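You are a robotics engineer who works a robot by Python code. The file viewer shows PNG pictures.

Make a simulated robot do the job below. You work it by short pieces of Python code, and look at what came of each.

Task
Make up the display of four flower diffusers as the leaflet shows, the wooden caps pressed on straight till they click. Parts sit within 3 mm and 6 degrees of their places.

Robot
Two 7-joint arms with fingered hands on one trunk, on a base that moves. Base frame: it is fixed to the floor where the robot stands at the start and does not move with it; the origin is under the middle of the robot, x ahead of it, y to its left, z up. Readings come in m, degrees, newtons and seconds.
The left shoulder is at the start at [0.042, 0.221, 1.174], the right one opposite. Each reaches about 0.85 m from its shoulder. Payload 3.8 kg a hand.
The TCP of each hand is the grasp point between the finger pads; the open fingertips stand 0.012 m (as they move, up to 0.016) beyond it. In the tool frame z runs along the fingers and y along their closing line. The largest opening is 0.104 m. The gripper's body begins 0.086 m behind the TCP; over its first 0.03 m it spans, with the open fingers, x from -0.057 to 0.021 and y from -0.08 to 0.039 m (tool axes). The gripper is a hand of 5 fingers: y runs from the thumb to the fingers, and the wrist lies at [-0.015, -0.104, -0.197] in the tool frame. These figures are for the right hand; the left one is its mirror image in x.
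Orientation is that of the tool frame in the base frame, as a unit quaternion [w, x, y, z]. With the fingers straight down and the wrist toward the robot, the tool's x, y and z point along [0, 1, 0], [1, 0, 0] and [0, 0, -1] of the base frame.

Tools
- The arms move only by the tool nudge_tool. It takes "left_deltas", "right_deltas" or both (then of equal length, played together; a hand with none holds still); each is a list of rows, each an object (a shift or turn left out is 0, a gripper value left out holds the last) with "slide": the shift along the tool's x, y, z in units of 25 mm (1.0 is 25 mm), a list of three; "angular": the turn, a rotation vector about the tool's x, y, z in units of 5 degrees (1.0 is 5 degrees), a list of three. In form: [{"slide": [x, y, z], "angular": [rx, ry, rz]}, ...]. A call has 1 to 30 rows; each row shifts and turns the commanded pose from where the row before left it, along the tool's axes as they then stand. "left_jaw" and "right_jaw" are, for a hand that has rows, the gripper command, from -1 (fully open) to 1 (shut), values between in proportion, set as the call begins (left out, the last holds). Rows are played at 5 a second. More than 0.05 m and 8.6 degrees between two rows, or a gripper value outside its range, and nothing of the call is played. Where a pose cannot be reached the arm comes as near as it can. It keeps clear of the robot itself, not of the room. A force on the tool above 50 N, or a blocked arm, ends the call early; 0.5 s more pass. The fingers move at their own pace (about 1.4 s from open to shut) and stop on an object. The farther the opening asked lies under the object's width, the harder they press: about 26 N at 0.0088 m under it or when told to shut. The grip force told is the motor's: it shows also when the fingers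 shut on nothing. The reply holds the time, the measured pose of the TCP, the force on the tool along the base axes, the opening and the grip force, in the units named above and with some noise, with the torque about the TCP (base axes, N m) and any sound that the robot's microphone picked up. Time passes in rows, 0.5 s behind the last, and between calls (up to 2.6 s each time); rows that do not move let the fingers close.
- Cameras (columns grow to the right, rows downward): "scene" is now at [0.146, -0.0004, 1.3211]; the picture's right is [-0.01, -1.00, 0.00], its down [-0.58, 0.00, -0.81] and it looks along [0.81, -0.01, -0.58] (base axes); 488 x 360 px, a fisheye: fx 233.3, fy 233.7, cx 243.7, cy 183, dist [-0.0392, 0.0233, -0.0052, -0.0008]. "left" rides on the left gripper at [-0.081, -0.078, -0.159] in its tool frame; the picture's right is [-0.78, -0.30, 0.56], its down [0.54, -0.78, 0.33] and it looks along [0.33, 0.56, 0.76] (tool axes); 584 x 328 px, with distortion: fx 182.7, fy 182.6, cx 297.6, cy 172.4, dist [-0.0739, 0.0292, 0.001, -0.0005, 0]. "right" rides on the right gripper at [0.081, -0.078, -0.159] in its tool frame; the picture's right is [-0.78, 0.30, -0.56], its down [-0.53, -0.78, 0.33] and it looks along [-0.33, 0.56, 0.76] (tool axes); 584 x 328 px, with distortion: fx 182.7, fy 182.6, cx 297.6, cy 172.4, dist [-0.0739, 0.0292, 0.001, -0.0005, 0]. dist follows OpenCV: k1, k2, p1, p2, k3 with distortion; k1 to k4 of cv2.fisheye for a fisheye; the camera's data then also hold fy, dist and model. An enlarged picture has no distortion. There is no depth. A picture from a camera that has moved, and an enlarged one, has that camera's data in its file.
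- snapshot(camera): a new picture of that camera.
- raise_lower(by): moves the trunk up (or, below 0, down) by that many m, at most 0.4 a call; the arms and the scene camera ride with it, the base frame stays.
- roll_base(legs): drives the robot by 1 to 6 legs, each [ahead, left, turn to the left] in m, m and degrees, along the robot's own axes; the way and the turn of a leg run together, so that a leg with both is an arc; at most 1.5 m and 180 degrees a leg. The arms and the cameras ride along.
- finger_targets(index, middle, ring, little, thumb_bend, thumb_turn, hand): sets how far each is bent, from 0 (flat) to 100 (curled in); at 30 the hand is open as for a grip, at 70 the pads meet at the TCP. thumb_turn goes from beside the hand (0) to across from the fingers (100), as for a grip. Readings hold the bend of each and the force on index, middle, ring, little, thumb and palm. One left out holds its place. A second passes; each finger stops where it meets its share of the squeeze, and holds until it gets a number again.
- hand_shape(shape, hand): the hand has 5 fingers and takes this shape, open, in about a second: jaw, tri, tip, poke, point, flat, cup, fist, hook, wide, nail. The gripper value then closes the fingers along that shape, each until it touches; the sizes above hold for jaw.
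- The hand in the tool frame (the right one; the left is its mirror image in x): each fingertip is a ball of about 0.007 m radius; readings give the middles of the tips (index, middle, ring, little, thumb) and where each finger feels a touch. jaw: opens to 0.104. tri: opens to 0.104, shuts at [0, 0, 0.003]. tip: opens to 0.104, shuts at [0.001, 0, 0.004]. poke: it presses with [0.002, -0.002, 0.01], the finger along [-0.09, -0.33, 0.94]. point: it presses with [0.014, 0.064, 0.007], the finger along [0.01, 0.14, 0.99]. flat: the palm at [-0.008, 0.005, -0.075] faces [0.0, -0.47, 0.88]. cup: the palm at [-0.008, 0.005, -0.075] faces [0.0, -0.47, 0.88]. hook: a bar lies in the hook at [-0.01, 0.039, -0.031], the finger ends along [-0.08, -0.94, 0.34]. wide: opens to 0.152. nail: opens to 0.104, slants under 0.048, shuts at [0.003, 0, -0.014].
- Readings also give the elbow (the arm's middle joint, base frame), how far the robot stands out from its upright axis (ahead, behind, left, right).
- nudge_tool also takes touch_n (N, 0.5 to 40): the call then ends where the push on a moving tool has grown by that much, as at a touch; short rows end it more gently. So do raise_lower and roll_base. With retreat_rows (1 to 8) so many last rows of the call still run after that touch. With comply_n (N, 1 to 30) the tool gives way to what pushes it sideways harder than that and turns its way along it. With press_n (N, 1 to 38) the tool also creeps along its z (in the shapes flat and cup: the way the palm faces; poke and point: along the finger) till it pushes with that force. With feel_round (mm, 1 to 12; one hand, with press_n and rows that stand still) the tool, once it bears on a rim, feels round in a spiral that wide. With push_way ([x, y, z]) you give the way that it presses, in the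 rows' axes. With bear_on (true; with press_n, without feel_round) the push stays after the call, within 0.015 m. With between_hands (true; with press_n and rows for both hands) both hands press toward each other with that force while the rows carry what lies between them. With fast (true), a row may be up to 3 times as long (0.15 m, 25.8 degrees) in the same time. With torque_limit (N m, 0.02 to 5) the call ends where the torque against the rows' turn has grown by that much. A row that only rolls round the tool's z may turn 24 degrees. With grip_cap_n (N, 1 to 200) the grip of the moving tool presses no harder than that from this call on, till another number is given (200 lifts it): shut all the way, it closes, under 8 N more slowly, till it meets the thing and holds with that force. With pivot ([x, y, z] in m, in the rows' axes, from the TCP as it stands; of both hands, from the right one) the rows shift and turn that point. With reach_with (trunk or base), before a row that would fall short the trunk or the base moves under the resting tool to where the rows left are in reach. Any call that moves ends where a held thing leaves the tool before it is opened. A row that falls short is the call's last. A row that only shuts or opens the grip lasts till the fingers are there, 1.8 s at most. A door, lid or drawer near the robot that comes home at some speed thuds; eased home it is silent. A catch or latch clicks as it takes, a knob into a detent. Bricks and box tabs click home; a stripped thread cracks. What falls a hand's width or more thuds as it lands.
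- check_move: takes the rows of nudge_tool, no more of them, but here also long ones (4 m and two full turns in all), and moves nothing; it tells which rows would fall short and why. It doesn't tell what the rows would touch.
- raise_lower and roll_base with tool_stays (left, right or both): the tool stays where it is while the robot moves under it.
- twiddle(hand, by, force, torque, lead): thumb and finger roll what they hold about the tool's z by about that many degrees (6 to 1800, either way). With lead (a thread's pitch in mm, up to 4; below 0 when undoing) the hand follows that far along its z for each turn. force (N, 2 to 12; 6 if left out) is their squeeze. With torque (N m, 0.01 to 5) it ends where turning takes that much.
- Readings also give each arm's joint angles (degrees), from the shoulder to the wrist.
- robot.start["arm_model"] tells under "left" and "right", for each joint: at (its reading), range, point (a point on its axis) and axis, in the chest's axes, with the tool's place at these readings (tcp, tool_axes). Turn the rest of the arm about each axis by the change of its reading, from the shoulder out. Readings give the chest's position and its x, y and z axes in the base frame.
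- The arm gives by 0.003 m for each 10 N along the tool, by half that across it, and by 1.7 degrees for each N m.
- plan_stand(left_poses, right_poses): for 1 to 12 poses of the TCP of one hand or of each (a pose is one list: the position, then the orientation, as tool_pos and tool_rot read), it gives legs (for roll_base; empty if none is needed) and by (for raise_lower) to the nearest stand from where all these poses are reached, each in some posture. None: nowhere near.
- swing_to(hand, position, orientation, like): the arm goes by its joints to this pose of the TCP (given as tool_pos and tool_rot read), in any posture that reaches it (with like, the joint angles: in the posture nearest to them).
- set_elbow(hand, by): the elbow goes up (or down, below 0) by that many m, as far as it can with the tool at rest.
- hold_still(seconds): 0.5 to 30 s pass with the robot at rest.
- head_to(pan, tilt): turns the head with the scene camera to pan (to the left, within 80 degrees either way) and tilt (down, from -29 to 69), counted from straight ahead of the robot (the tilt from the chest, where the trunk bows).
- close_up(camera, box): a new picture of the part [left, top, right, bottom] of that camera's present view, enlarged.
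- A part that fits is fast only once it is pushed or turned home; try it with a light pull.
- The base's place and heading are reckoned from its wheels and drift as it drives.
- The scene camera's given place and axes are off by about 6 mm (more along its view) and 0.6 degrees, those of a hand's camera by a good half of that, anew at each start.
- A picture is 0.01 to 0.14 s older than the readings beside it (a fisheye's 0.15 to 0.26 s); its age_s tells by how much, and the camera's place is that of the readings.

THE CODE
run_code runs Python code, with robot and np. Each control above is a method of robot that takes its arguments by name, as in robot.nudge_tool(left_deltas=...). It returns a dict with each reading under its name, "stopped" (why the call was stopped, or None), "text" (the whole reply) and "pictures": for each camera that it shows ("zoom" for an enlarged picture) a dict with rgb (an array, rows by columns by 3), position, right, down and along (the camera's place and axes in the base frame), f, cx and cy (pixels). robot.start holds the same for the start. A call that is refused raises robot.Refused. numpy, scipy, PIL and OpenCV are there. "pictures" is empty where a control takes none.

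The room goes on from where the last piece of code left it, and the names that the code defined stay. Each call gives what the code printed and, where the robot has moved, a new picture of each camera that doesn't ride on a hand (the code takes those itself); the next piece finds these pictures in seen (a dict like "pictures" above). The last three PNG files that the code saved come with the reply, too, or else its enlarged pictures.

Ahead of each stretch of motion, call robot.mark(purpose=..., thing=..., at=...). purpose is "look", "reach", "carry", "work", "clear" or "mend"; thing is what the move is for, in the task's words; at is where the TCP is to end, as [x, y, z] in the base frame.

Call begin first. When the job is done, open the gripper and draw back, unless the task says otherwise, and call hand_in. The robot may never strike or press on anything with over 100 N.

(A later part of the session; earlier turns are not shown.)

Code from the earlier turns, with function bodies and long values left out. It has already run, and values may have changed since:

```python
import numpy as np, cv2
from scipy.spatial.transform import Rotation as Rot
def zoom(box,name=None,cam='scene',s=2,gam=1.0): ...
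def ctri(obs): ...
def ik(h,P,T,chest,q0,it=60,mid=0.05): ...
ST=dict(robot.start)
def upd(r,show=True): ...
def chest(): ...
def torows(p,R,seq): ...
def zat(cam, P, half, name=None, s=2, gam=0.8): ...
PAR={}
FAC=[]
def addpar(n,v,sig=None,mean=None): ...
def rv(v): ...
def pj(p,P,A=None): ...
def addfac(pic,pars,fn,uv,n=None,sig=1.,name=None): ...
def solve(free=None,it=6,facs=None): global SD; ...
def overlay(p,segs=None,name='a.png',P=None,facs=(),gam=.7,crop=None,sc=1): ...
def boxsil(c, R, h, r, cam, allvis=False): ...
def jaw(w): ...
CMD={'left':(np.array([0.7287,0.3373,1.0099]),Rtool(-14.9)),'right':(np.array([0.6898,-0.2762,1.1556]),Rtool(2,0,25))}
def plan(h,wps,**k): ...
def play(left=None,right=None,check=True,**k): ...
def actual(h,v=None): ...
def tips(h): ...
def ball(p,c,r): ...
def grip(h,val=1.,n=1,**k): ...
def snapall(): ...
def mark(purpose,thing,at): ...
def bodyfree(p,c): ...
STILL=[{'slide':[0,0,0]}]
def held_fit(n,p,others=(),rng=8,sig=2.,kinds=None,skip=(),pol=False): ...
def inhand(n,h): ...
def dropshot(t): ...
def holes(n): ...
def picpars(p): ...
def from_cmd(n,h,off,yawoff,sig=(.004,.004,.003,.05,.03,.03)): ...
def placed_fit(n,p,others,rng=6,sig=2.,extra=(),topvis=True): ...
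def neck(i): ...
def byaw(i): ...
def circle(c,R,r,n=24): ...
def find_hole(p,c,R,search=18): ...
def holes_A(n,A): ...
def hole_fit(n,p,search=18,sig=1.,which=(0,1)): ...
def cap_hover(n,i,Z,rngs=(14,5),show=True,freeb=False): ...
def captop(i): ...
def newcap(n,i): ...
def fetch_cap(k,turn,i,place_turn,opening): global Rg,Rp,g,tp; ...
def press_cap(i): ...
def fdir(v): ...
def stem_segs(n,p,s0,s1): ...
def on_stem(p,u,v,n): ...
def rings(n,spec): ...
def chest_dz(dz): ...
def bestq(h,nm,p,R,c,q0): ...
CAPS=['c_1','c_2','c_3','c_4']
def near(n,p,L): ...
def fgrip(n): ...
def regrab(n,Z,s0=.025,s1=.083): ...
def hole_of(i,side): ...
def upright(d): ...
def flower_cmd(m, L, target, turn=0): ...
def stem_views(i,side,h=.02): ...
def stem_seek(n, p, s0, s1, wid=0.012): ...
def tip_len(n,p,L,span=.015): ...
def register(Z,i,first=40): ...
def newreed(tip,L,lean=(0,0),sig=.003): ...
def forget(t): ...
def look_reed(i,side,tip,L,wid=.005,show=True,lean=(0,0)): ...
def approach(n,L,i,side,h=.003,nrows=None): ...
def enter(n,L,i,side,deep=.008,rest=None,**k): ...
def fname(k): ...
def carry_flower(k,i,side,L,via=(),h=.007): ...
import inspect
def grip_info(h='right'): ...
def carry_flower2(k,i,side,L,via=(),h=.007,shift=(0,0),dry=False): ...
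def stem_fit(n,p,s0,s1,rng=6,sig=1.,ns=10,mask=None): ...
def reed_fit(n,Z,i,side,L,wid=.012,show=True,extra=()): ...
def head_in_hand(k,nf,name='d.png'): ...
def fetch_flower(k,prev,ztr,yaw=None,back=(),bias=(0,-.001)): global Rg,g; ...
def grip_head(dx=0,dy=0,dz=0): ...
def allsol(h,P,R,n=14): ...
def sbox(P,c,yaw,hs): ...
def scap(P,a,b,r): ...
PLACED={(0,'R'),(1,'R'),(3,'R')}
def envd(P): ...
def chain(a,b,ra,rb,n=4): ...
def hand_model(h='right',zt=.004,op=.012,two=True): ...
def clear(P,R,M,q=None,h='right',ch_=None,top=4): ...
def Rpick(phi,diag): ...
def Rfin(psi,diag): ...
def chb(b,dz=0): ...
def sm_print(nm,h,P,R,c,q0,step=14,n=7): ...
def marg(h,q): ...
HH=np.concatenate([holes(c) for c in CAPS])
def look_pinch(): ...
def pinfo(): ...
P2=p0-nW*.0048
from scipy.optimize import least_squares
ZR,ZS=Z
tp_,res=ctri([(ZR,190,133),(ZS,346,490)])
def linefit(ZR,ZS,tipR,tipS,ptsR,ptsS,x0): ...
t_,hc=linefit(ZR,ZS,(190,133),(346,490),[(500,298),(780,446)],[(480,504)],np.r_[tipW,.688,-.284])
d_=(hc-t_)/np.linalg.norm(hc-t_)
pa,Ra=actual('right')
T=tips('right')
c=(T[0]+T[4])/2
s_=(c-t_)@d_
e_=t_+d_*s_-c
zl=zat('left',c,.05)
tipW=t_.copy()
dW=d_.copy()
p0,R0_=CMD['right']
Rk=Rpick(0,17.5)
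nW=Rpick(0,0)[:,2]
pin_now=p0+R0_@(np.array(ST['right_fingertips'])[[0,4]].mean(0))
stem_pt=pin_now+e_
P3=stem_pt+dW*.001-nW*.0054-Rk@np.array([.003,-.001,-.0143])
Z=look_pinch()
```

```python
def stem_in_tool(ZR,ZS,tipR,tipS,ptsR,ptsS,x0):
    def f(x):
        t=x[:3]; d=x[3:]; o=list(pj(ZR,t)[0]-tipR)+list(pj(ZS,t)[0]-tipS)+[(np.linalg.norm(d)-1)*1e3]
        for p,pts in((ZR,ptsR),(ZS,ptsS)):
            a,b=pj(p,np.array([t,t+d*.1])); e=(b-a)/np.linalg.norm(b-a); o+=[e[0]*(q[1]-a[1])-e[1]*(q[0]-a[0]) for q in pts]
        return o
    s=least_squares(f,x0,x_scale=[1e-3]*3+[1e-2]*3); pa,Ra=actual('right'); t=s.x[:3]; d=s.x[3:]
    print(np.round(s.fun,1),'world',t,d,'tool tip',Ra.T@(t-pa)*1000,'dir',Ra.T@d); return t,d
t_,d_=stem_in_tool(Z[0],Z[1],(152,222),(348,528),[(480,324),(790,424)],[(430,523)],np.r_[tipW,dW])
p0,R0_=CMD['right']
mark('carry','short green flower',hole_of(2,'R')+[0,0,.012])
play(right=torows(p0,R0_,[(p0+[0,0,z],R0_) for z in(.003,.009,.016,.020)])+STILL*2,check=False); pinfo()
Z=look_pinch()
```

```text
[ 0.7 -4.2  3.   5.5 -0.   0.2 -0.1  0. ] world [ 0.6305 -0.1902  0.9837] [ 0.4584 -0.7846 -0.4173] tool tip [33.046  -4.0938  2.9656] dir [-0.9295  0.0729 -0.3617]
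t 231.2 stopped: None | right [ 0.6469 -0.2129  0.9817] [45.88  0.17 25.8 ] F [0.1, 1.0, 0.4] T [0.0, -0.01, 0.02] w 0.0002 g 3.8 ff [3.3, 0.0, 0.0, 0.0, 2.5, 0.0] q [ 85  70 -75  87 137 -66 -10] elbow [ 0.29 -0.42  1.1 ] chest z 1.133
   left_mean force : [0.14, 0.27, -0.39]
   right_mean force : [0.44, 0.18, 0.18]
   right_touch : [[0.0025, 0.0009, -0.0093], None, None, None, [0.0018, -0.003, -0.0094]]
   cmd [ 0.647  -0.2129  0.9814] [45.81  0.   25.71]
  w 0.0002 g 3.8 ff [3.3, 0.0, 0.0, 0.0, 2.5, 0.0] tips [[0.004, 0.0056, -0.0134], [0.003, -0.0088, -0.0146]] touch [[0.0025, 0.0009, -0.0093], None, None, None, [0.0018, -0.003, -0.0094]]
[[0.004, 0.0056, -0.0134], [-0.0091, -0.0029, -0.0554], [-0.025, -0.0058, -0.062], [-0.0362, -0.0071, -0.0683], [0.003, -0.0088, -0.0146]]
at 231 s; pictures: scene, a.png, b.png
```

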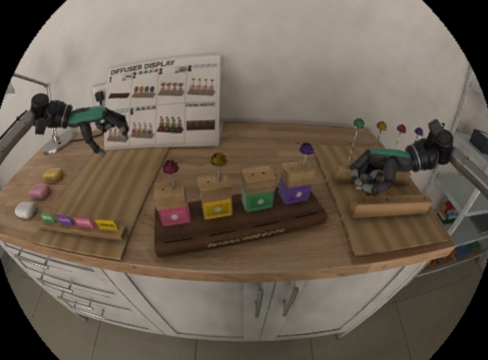

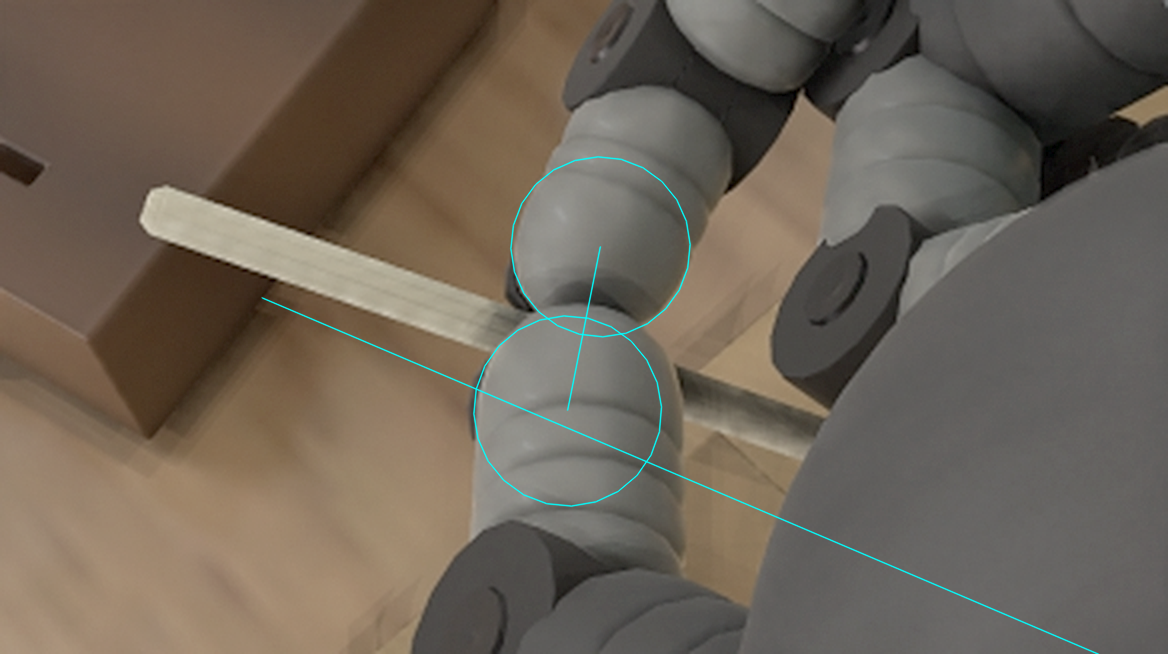

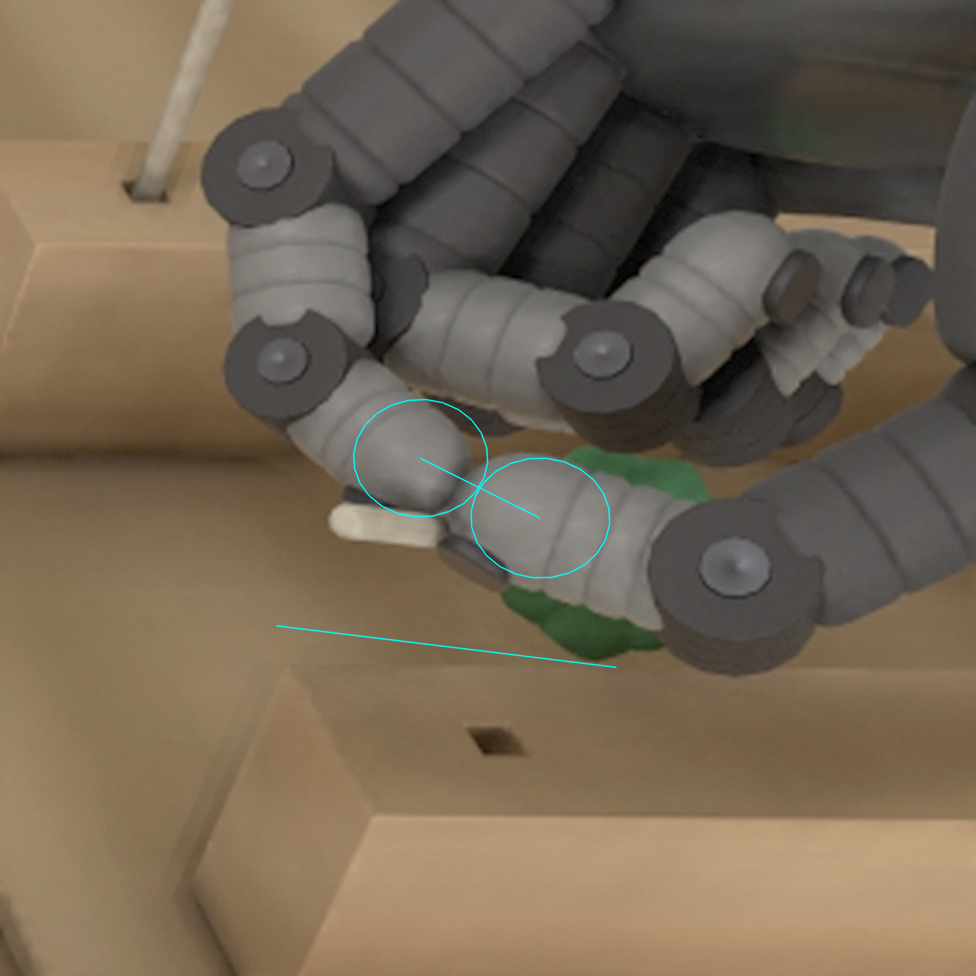

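```python
t_,d_=stem_in_tool(Z[0],Z[1],(155,211),(345,521),[(480,320),(790,428)],[(430,527)],np.r_[t_+[0,0,.02],d_])
pa,Ra=actual('right'); DT=Ra.T@d_; TT=Ra.T@(t_-pa)
def sframe(head,el):
    h_,e_=np.radians([head,el]); d=np.array([np.cos(h_)*np.cos(e_),np.sin(h_)*np.cos(e_),np.sin(e_)]); y=np.array([-np.sin(h_),np.cos(h_),0]); return np.c_[-d,y,np.cross(-d,y)]
def tframe(DT): y=np.array([0,1.,0]); y-=(y@DT)*DT; y/=np.linalg.norm(y); return np.c_[-DT,y,np.cross(-DT,y)]
Rs=tframe(DT); p0,R0_=CMD['right']; S0=R0_@Rs; h0=np.degrees(np.arctan2(-S0[1,0],-S0[0,0])); e0=np.degrees(np.arcsin(-S0[2,0])); print(h0,e0)
E0=Rot.from_matrix(sframe(h0,e0).T@S0).as_rotvec()
PSI=12; Rf=sframe(PSI,90)@Rs.T; Pf=hole_of(2,'R')+[0,0,.009]-Rf@TT; print(Pf)
from scipy.interpolate import make_interp_spline
N=26; prof=np.minimum(1,np.minimum((np.arange(N)+1)/3,(N-np.arange(N))/4)); u=np.cumsum(prof)/prof.sum()
ctrl=np.array([p0,p0+[-.003,.005,.04],[.61,-.16,1.07],[.61,-.06,1.085],Pf+[-.025,-.004,.028],Pf+[0,0,.012],Pf])
from scipy.special import comb
def bez(C,t): n_=len(C)-1; return sum(comb(n_,j)*t**j*(1-t)**(n_-j)*C[j] for j in range(n_+1))
seq=[]
for t in u:
    a=np.clip((t-.03)/.87,0,1); seq.append((bez(ctrl,t),sframe(h0+(PSI-h0)*a,e0+(90-e0)*a)@rv(E0*(1-a))@Rs.T))
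M=hand_model(zt=-.0143,op=0); M['stem']=chain(TT,TT+DT*.11,.002,.002,10); M['head']=[(TT+DT*.1216,.016)]
q=np.array(ST['right_joint angles'])
for j,(P,R) in enumerate(seq):
    q,e,a,el=ik('right',P,R,chest(),q,it=20,mid=0)
    if j%2 or j==0: print(j,np.round(P,3),np.round(q).astype(int),round(e,1),clear(P,R,M,q,top=3))
rows=torows(p0,R0_,seq)+STILL*2; print(max(np.linalg.norm(r_.get('angular',[0,0,0])) for r_ in rows)*5,robot.check_move(right_deltas=rows)['text'][:300],robot.snapshot(camera='right').get('time'))
```

```text
[ 0.5 -2.8  1.8  3.2  0.  -0.5  0.2 -0. ] world [ 0.631  -0.1912  1.0046] [ 0.4467 -0.7718 -0.4525] tool tip [33.2848 -3.468   2.5771] dir [-0.9429  0.0697 -0.3258]
-59.811850031954584 -26.671428991125065
[ 0.6995 -0.0148  1.048 ]
0 [ 0.647 -0.212  0.985] [ 85  71 -75  88 137 -66 -10] 0.0 [(19, 'head', 'srack'), (19, 'stem', 'srack'), (23, 'head', 'counter')]
1 [ 0.646 -0.21   0.992] [ 87  70 -75  88 135 -66 -10] 0.0 [(20, 'head', 'srack'), (25, 'stem', 'srack'), (33, 'head', 'counter')]
3 [ 0.64  -0.199  1.013] [ 92  69 -74  93 127 -70 -10] 0.0 [(32, 'palm', 't_grn'), (35, 'fingers', 't_grn'), (44, 'head', 'srack')]
5 [ 0.633 -0.179  1.032] [ 96  68 -73  98 120 -71 -11] 0.0 [(48, 'fingers', 't_grn'), (48, 'palm', 't_grn'), (50, 'head', 't_grn')]
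7 [ 0.63  -0.153  1.048] [100  66 -73 104 113 -71 -12] 0.0 [(44, 'fingers', 'fl3R'), (44, 'index', 'fl3R'), (50, 'head', 't_grn')]
9 [ 0.63  -0.124  1.059] [102  63 -72 110 106 -70 -14] 0.0 [(35, 'fingers', 'fl3R'), (50, 'index', 'fl3R'), (51, 'head', 'fl3R')]
11 [ 0.635 -0.095  1.067] [104  60 -72 115  99 -67 -17] 0.0 [(44, 'head', 'fl3R'), (44, 'stem', 'fl3R'), (45, 'fingers', 'fl3R')]
13 [ 0.645 -0.069  1.071] [104  58 -73 119  92 -62 -21] 0.0 [(51, 'stem', 'fl3R'), (55, 'thumb', 'fl3R'), (58, 'head', 'fl3R')]
15 [ 0.659 -0.047  1.07 ] [102  58 -74 122  84 -55 -27] 0.0 [(55, 'stem', 'bot2'), (55, 'thumb', 'fl3R'), (59, 'stem', 'fl3R')]
17 [ 0.673 -0.031  1.067] [ 99  59 -75 124  77 -45 -34] 0.0 [(37, 'stem', 'bot2'), (50, 'thumb', 'fl3R'), (53, 'stem', 'bot3')]
19 [ 0.686 -0.021  1.062] [ 94  61 -76 125  72 -33 -44] 0.0 [(24, 'stem', 'bot2'), (37, 'thumb', 'fl3R'), (43, 'index', 'fl1R')]
21 [ 0.695 -0.016  1.056] [ 90  63 -79 124  75 -18 -62] 0.0 [(15, 'stem', 'bot2'), (22, 'thumb', 'fl3R'), (37, 'index', 'fl1R')]
23 [ 0.699 -0.015  1.05 ] [ 89  62 -80 123  76 -16 -64] 0.0 [(9, 'stem', 'bot2'), (18, 'thumb', 'fl3R'), (34, 'index', 'fl1R')]
25 [ 0.7   -0.015  1.048] [ 89  62 -80 123  76 -16 -64] 0.0 [(7, 'stem', 'bot2'), (17, 'thumb', 'fl3R'), (33, 'index', 'fl1R')]
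6.7203020746763595 every row is in reach
right fingertips at the last pose, as now bent (base frame): [[0.684, -0.012, 1.049], [0.653, -0.03, 1.074], [0.652, -0.034, 1.091], [0.651, -0.036, 1.104], [0.687, -0.026, 1.049]] None
at 231 s; pictures: scene
```

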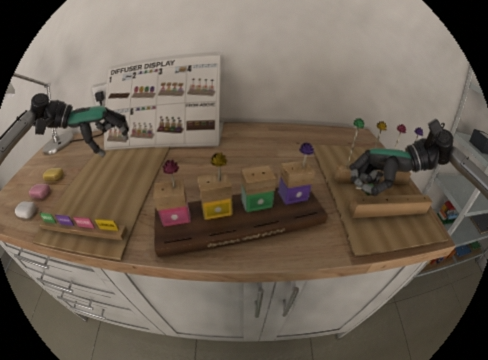

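```python
snapall(); A=zoom([240,170,300,215],None,'right',2,1)['rgb'].astype(np.float32)
T=tips('right'); za=zat('right',(T[0]+T[4])/2,.025)
r=upd(robot.hold_still(seconds=.6)); snapall(); T=tips('right'); zb=zat('right',(T[0]+T[4])/2,.025)
def tip_px(z):
    m=(z['rgb'][100:330,80:330].astype(float).mean(2)>125); yy,xx=np.nonzero(m); sel=xx<xx.min()+60; return np.array([xx[sel].mean()+80,yy[sel].mean()+100])
dr=tip_px(zb)-tip_px(za); print(tip_px(za),dr); pinfo()
assert np.abs(dr).max()<6
r=play(right=rows,check=False); pinfo()
snapall(); pa,Ra=actual('right'); tp=pa+Ra@TT; dd=Ra@DT; c=hole_of(2,'R')+[0,0,.012]
Z=[zat(cm,c,w) for cm,w in(('right',.035),('scene',.045),('left',.035))]
for p,nm in zip(Z,('a.png','b.png','c.png')): overlay(p,[np.array([tp,tp+dd*.1])],nm,P=HH)
```

```text
[172.799  216.4276] [-0.052  -0.0253]
  w 0.0002 g 4.0 ff [3.3, 0.0, 0.0, 0.0, 2.5, 0.0] tips [[0.004, 0.0056, -0.0134], [0.003, -0.0088, -0.0146]] touch [[0.002, 0.0008, -0.0085], None, None, None, [0.0027, -0.0026, -0.0084]]
t 237.5 stopped: None | right [ 0.7    -0.0145  1.0487] [-70.99  -3.87 102.21] F [0.2, 0.5, 0.5] T [-0.02, -0.01, 0.0] w 0.0002 g 4.1 ff [2.9, 0.0, 0.1, 0.0, 2.4, 0.0] q [ 91  63 -82 123  76 -16 -64] elbow [ 0.33 -0.41  1.1 ] chest z 1.131
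   left_mean force : [0.34, -0.14, 0.1]
   right_mean force : [-0.49, 0.1, 0.24]
   right_touch : [[0.0013, 0.0008, -0.0093], None, None, None, [0.0017, -0.0032, -0.0096]]
   cmd [ 0.6995 -0.0148  1.048 ] [-70.94  -4.   102.  ]
  w 0.0002 g 4.1 ff [2.9, 0.0, 0.1, 0.0, 2.4, 0.0] tips [[0.004, 0.0056, -0.0134], [0.003, -0.0088, -0.0146]] touch [[0.0013, 0.0008, -0.0093], None, None, None, [0.0017, -0.0032, -0.0096]]
at 238 s; pictures: scene, a.png, b.png, c.png
```

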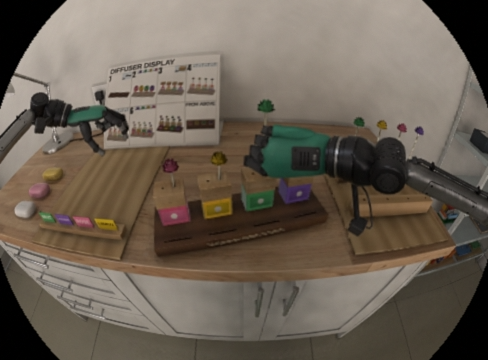

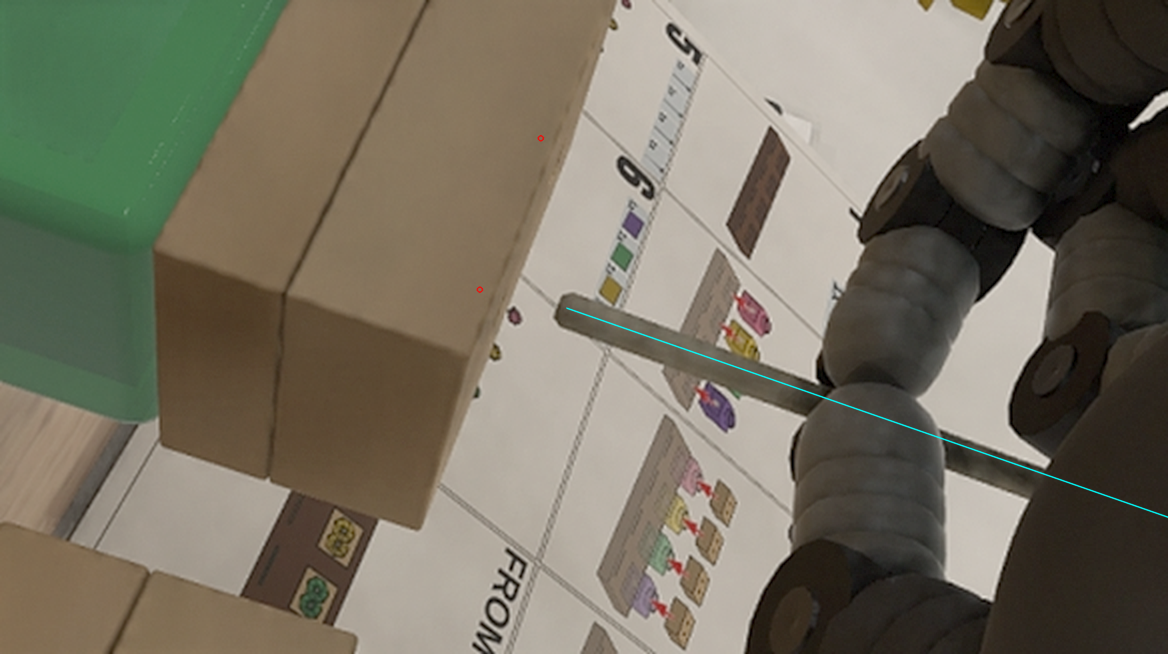

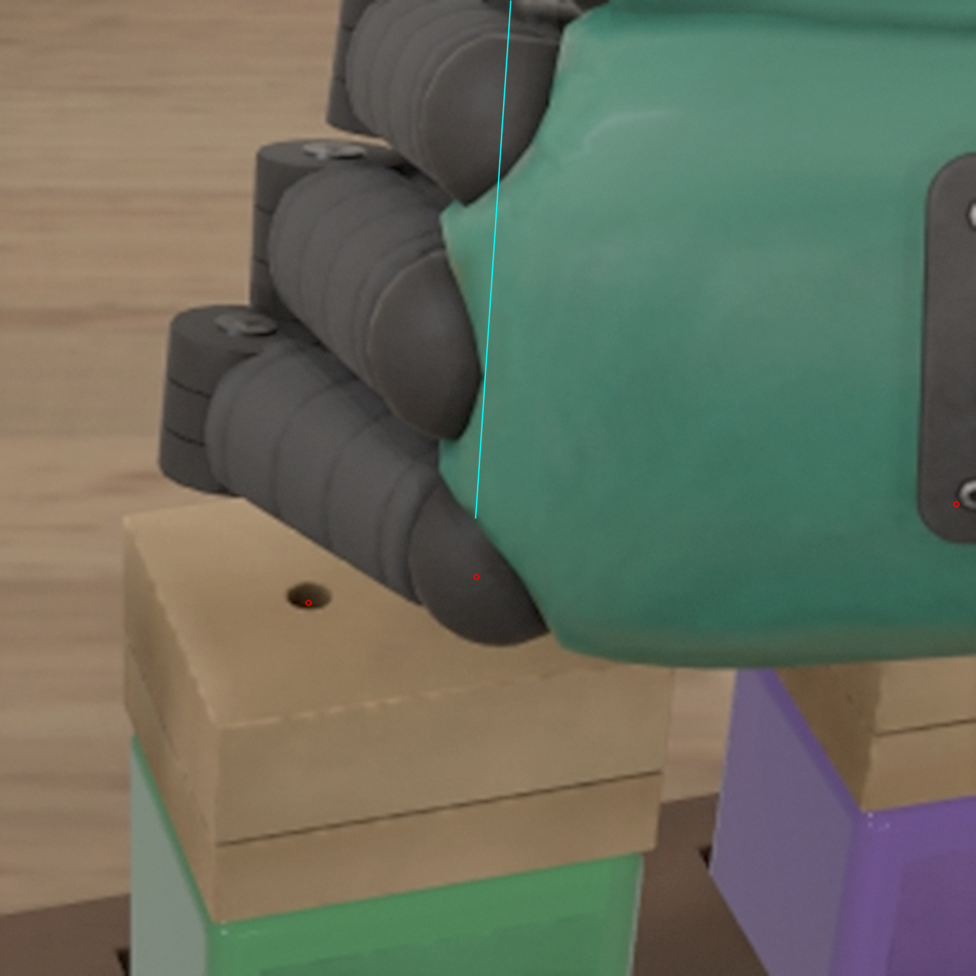

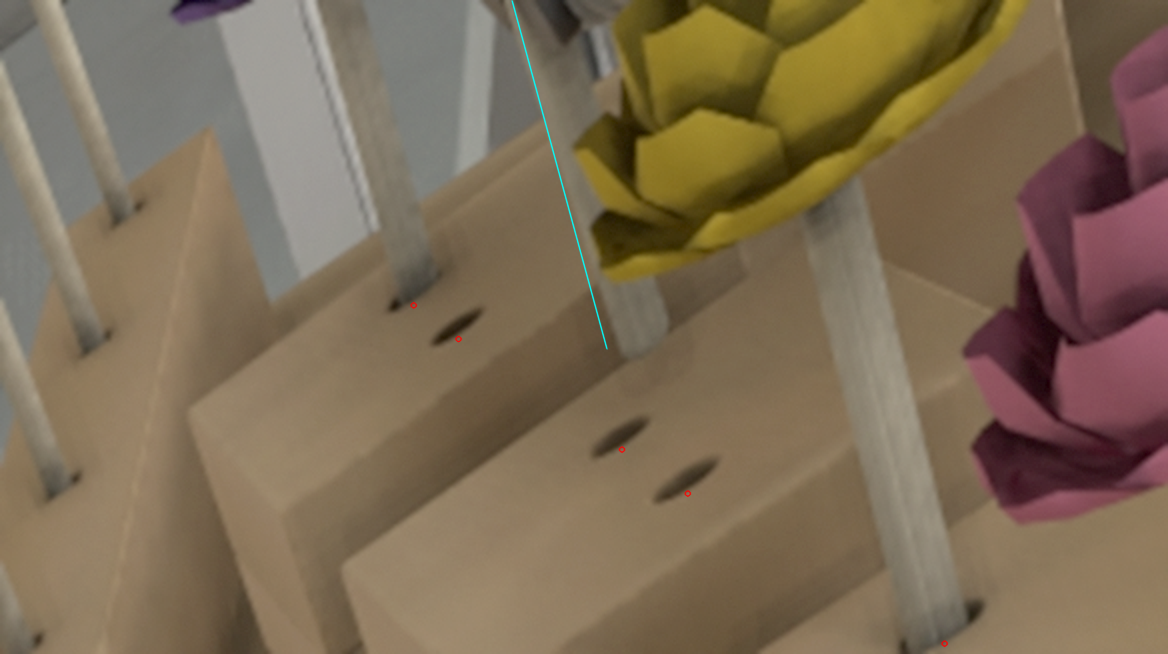

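```python
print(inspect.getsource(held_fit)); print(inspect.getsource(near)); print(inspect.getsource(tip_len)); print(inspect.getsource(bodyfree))
def free_holes(p,search):
    return [hole_fit(n_,p,search=search,sig=1.,which=[w for w in(0,1) if not any(np.allclose(holes(n_)[w],hole_of(j,s)) and (j,s) in PLACED for s in'LR')]) for j,n_ in enumerate(CAPS)]
zl2=zat('left',tp+dd*.075,.035,'a.png'); zs2=zat('scene',tp+dd*.1,.03,'b.png'); zr2=zat('right',hole_of(2,'R')+[-.01,-.03,-.015],.07)
overlay(zr2,sum([list(boxsil(n_,zr2)(PAR)) if False else [] for n_ in CAPS],[]),'c.png',P=HH);
```

```text
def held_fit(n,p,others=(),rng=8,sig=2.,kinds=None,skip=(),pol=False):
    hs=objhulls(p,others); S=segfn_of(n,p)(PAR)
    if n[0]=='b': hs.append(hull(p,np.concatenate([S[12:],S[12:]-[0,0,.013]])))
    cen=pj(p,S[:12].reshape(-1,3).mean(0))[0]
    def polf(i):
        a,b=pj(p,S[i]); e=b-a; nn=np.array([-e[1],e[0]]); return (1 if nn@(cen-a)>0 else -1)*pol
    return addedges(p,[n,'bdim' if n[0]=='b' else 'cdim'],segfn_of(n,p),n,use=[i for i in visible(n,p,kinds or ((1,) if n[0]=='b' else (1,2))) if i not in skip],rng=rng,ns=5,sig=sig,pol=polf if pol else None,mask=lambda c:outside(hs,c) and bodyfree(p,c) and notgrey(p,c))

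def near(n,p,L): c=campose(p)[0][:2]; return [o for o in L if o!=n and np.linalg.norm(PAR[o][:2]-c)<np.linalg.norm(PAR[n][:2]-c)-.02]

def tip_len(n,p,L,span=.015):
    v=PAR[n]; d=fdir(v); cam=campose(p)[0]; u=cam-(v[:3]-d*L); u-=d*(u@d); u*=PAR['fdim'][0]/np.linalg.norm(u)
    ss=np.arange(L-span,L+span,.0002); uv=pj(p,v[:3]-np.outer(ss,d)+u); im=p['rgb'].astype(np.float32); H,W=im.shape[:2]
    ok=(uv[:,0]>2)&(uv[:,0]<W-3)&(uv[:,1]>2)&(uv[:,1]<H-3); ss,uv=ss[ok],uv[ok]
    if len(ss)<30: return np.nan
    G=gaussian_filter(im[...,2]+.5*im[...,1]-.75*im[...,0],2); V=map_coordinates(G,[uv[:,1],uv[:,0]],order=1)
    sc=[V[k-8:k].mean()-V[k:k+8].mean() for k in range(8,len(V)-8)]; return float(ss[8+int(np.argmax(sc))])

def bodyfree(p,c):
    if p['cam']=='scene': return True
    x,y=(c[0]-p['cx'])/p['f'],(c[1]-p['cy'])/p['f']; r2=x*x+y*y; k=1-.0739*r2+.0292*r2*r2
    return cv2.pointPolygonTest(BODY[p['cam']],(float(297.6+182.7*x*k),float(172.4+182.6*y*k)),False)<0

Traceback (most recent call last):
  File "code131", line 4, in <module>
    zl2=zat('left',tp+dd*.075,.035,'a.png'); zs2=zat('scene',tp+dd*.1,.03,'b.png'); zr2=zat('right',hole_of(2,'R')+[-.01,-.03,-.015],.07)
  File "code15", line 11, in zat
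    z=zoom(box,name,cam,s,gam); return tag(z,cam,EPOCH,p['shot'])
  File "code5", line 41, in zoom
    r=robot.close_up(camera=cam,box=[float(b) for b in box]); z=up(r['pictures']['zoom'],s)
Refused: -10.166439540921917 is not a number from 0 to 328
at 238 s; pictures: none, as the robot has not moved
```

```python
def measure_side(tp,dd,show=True):
    snapall(); c=hole_of(2,'R')+[0,0,.012]
    ZR,ZS,ZL=[zat(cm,c,w) for cm,w in(('right',.035),('scene',.045),('left',.035))]
    zs2=zat('scene',tp+dd*.1,.03); zs3=zat('scene',hole_of(1,'L'),.045); zr2=zat('right',hole_of(2,'R')+[-.01,-.03,-.015],.07)
    shots=list({picpars(p)[1] for p in(ZR,ZS,ZL)})
    for search in(30,10):
        free_holes(ZL,search); free_holes(zs3,search); hole_fit(CAPS[2],ZS,search=search,which=[int(np.argmax(holes(CAPS[2])[:,1]))]); solve(free=shots,it=4)
    for rng in(14,6,4):
        F=[held_fit(CAPS[j],p,near(CAPS[j],p,CAPS),rng=rng,sig=2,kinds=(1,2)) for p,j in((ZR,2),(zr2,2),(zr2,3),(zr2,1))]; F2=held_fit(CAPS[2],ZL,near(CAPS[2],ZL,CAPS),rng=5,sig=3,kinds=(1,)); q=solve(free=shots,it=4)
    print('reg',q,[0 if f is None else len(f['uv']) for f in F],[(s[1],np.round(PAR[s]*1000,1)) for s in shots])
    if show:
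        overlay(ZR,[np.array([tp,tp+dd*.1])],'a.png',P=HH,facs=F[:1]); overlay(zs2,[np.array([tp,tp+dd*.1216])],'b.png'); overlay(ZL,[np.array([tp,tp+dd*.1])],'c.png',P=HH)
    return ZR,zs2,ZL
VZ=measure_side(tp,dd)
```

```text
reg (0.24, 0.0) [28, 33, 23, 10] [('right', array([-0.7, -0.1,  0.2, -2.8, -0.1, -2.5])), ('left', array([ 0.7, -0. ,  0.1,  0.1,  0.1, -0.8])), ('scene', array([ 0.1,  0.9,  0. , -0.3,  0. , -0.2]))]
at 238 s; pictures: a.png, b.png, c.png
```

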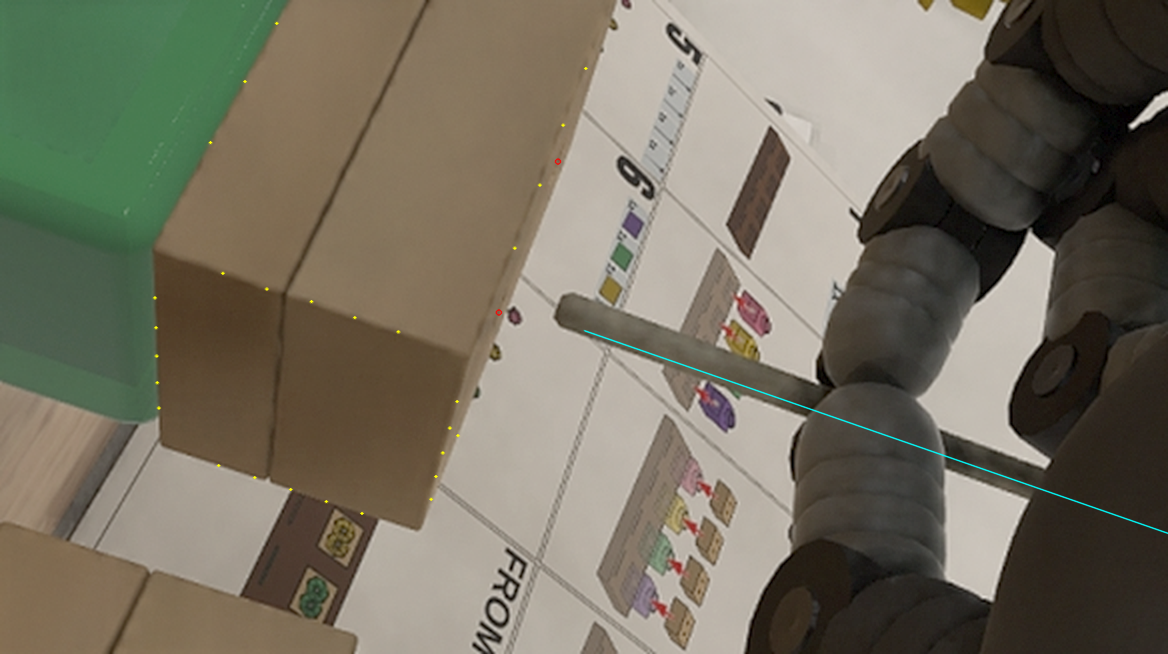

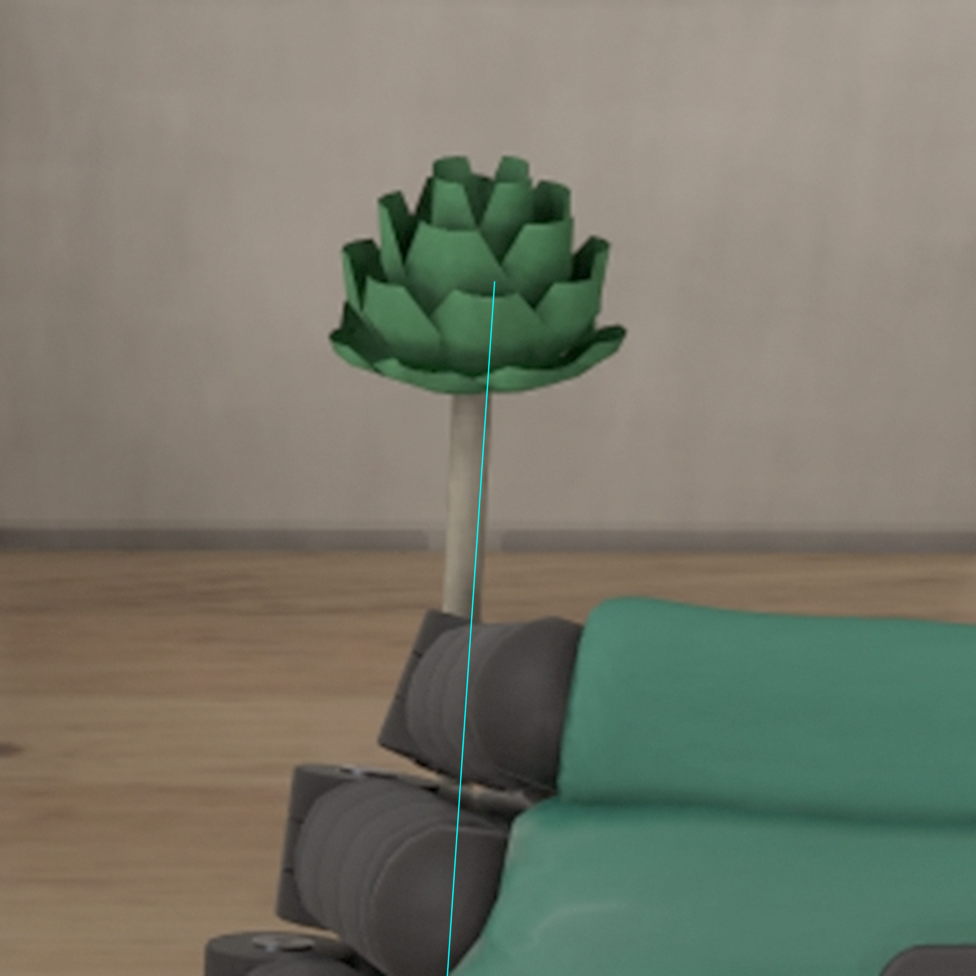

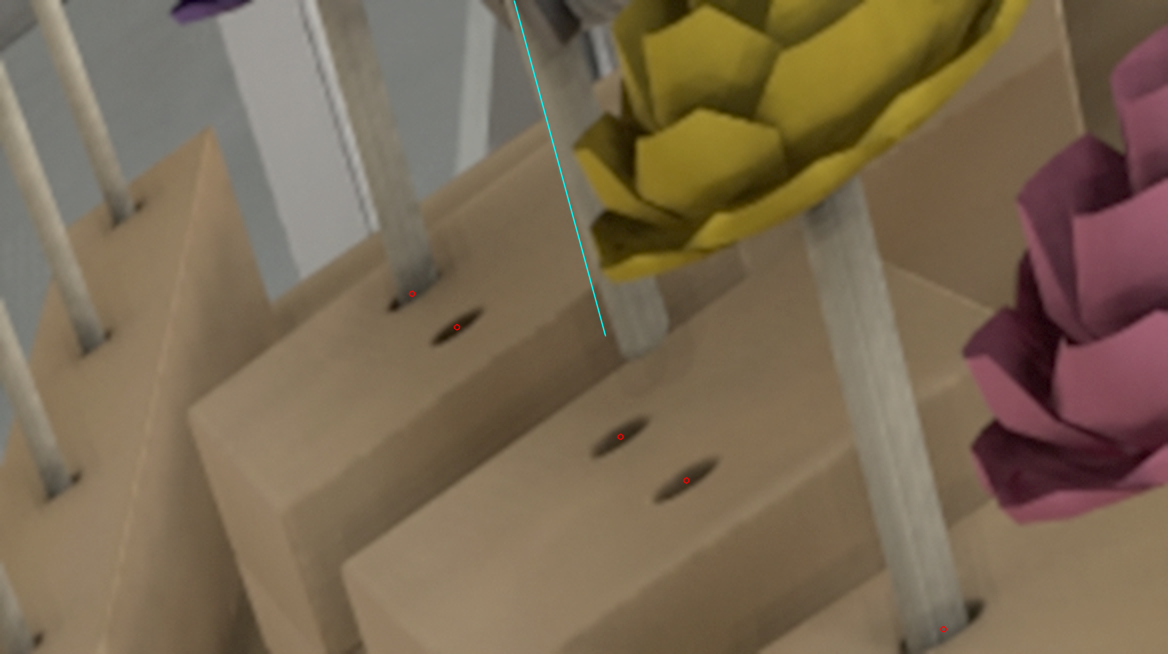

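```python
def line3(obs_tip,obs_line,x0):
    def f(x):
        t=x[:3]; d=np.r_[x[3:],1]; o=[]
        for p,uv in obs_tip: o+=list(pj(p,t)[0]-uv)
        for p,pts in obs_line:
            a,b=pj(p,np.array([t,t+d*.06])); e=(b-a)/np.linalg.norm(b-a); o+=[e[0]*(q[1]-a[1])-e[1]*(q[0]-a[0]) for q in pts]
        return o
    s=least_squares(f,x0,x_scale=[1e-3]*3+[1e-2]*2); t=s.x[:3]; d=np.r_[s.x[3:],1]; d/=np.linalg.norm(d)
    print(np.round(s.fun,1),'tip-hole',(t-hole_of(2,'R'))*1000,'lean',np.degrees(s.x[3:])); return t,d
ZR,zs2,ZL=VZ
t_,d_=line3([(ZR,(561,309)),(ZL,(646,342))],[(ZR,[(800,396),(1020,477)]),(ZL,[(634,298),(568,85)]),(zs2,[(470,410),(462,600)])],np.r_[tp,0,0])
addpar('f_g',list(t_+d_*.1216)+[d_[0]/d_[2],d_[1]/d_[2]],[.002,.002,1e-6,.03,.03])
for rng in(7,4):
    F=[stem_fit('f_g',ZR,.096,.119,rng=rng,ns=8,sig=1.5),stem_fit('f_g',zs2,.012,.028,rng=rng,ns=6,sig=1.5),stem_fit('f_g',ZL,.1175,.120,rng=rng,ns=3,sig=2)]
    addfac(ZL,['f_g'],lambda A:np.array([A['f_g'][:3]-fdir(A['f_g'])*.1216]),[(646,342)],sig=4.,name='tipL')
    print(solve(free=['f_g']),[0 if f is None else len(f['uv']) for f in F])
v=PAR['f_g']; print((v[:3]-fdir(v)*.1216-hole_of(2,'R'))*1000,np.degrees(v[3:]))
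for p,f,nm in zip((ZR,zs2,ZL),F,('a.png','b.png','c.png')): overlay(p,list(stem_segs('f_g',p,0,.1216)(PAR)),nm,P=HH,facs=[f])
```

```text
[ 0.1  1.   1.9 -0.2  0.   1.8  0.1  1.9 -0.1 -0.6] tip-hole [-3.8403  0.038   6.224 ] lean [2.2451 1.0827]
(0.26, 0.0) [8, 6, 3]
(0.31, 0.0) [8, 6, 3]
[-3.7407  0.483   6.2436] [2.5987 0.7199]
at 238 s; pictures: a.png, b.png, c.png
```

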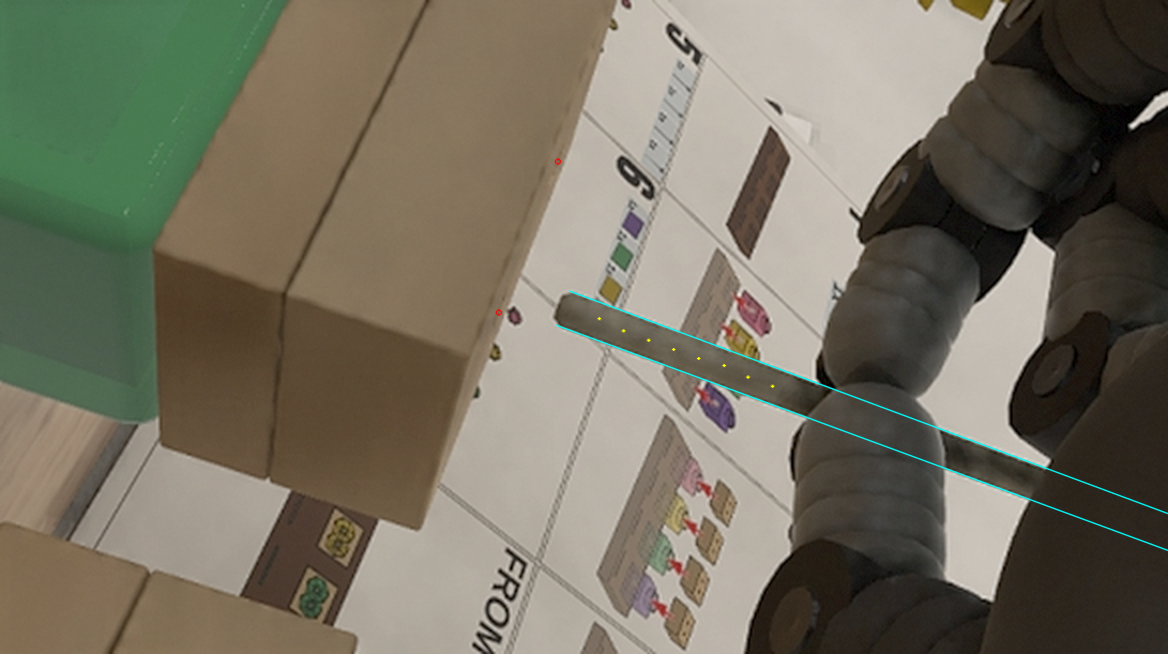

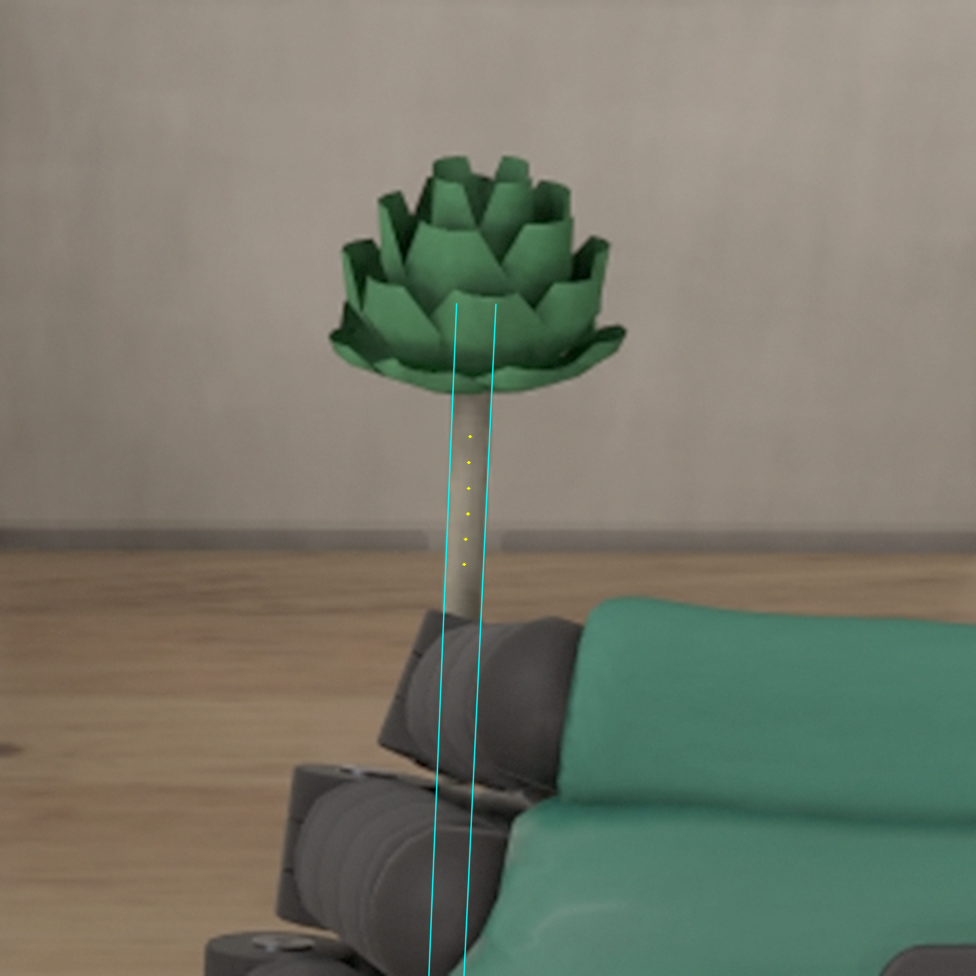

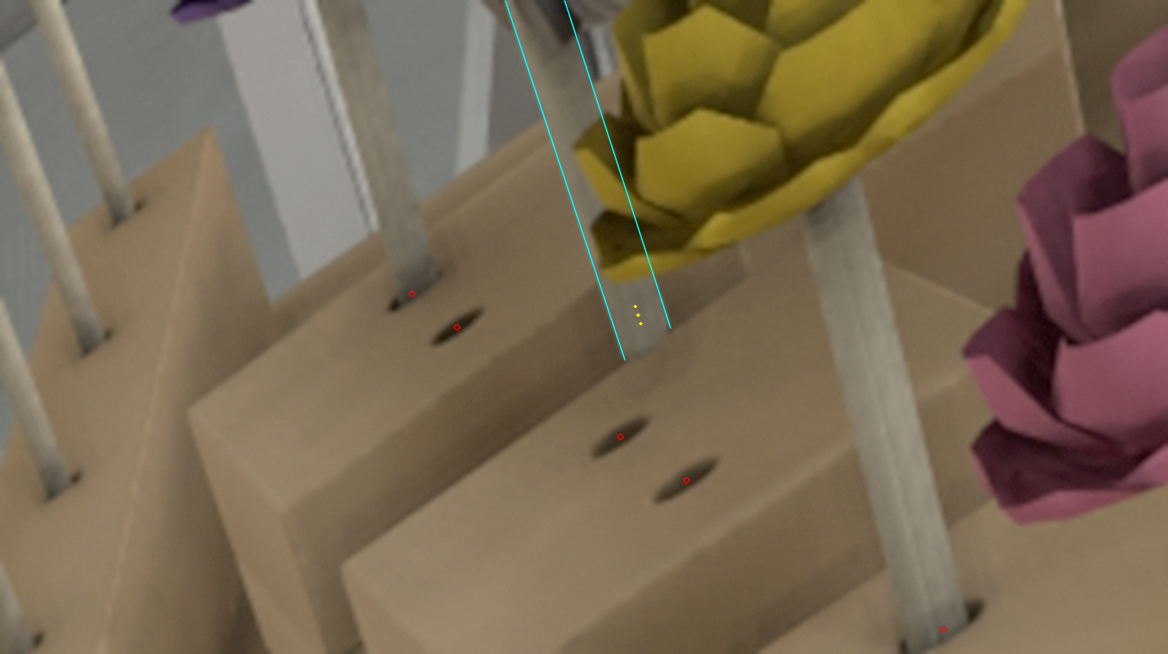

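```python
tgt=approach('f_g',.1216,2,'R',h=.003)
dropshot(237.5); FAC[:]=[f for f in FAC if 'f_g' not in f['pars']]
def side_fit(tip0):
    ZR,zs2,ZL=measure_side(tip0,np.array([0,0,1.]),show=False)
    n=newreed(tip0,.1216,sig=.002)
    for rng in(14,7,4):
        F=[stem_fit(n,ZR,.096,.119,rng=rng,ns=8,sig=1.5),stem_fit(n,zs2,.012,.026,rng=rng,ns=6,sig=1.5),stem_fit(n,ZL,.114,.120,rng=rng,ns=5,sig=1.5)]
        q=solve(free=[n]); print(q,[0 if f is None else len(f['uv']) for f in F])
    v=PAR[n]; print('tip-hole',(v[:3]-fdir(v)*.1216-hole_of(2,'R'))*1000,'lean',np.degrees(v[3:]),np.degrees(SD[n][3:]))
    for p,f,nm in zip((ZR,zs2,ZL),F,('a.png','b.png','c.png')): overlay(p,list(stem_segs(n,p,0,.1216)(PAR)),nm,P=HH,facs=[f])
    return n
n=side_fit(tgt)
for dz in(.02,.023,.026): print(dz,clear(CMD['right'][0]-[0,0,dz],CMD['right'][1],hand_model(zt=-.0143,op=0),np.array(ST['right_joint angles']),top=5))
```

```text
t 238.9 stopped: None | right [ 0.7025 -0.0152  1.0462] [-73.82  -3.98 102.31] F [0.1, -0.1, 0.7] T [0.01, 0.0, 0.01] w 0.0002 g 4.1 ff [2.9, 0.0, 0.1, 0.0, 2.4, 0.1] q [ 89  63 -81 123  72 -13 -63] elbow [ 0.33 -0.41  1.1 ] chest z 1.131
   left_mean force : [0.2, -0.08, 0.29]
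   right_mean force : [0.14, -0.07, -0.2]
   right_touch : [[0.0016, 0.0008, -0.009], None, None, None, [0.002, -0.0038, -0.0086]]
   cmd [ 0.7016 -0.0157  1.0452] [-73.63  -4.16 102.19]
reg (0.15, 0.0) [7, 16, 4, 3] [('scene', array([ 0.1,  0.9, -0. , -0.3,  0. , -0.2])), ('right', array([-0.1,  0.6,  0.2,  0.5,  1.5, -2. ])), ('left', array([ 0.6, -0.1, -0. ,  0.2,  0.2, -0.8]))]
(0.2, 0.0) [8, 6, 0]
(0.43, 0.0) [8, 6, 4]
(0.44, 0.0) [8, 6, 4]
tip-hole [-0.421   0.2233  3.0008] lean [-0.0615  0.2032] [0.4816 0.1754]
0.02 [(12, 'index', 'bot2'), (13, 'thumb', 'bot3'), (14, 'thumb', 'bot2'), (16, 'thumb', 'fl3R'), (31, 'fingers', 'bot2')]
0.023 [(9, 'index', 'bot2'), (10, 'thumb', 'bot3'), (11, 'thumb', 'bot2'), (17, 'thumb', 'fl3R'), (28, 'fingers', 'bot2')]
0.026 [(6, 'index', 'bot2'), (7, 'thumb', 'bot3'), (8, 'thumb', 'bot2'), (18, 'thumb', 'fl3R'), (25, 'fingers', 'bot2')]
at 239 s; pictures: scene, a.png, b.png, c.png
```

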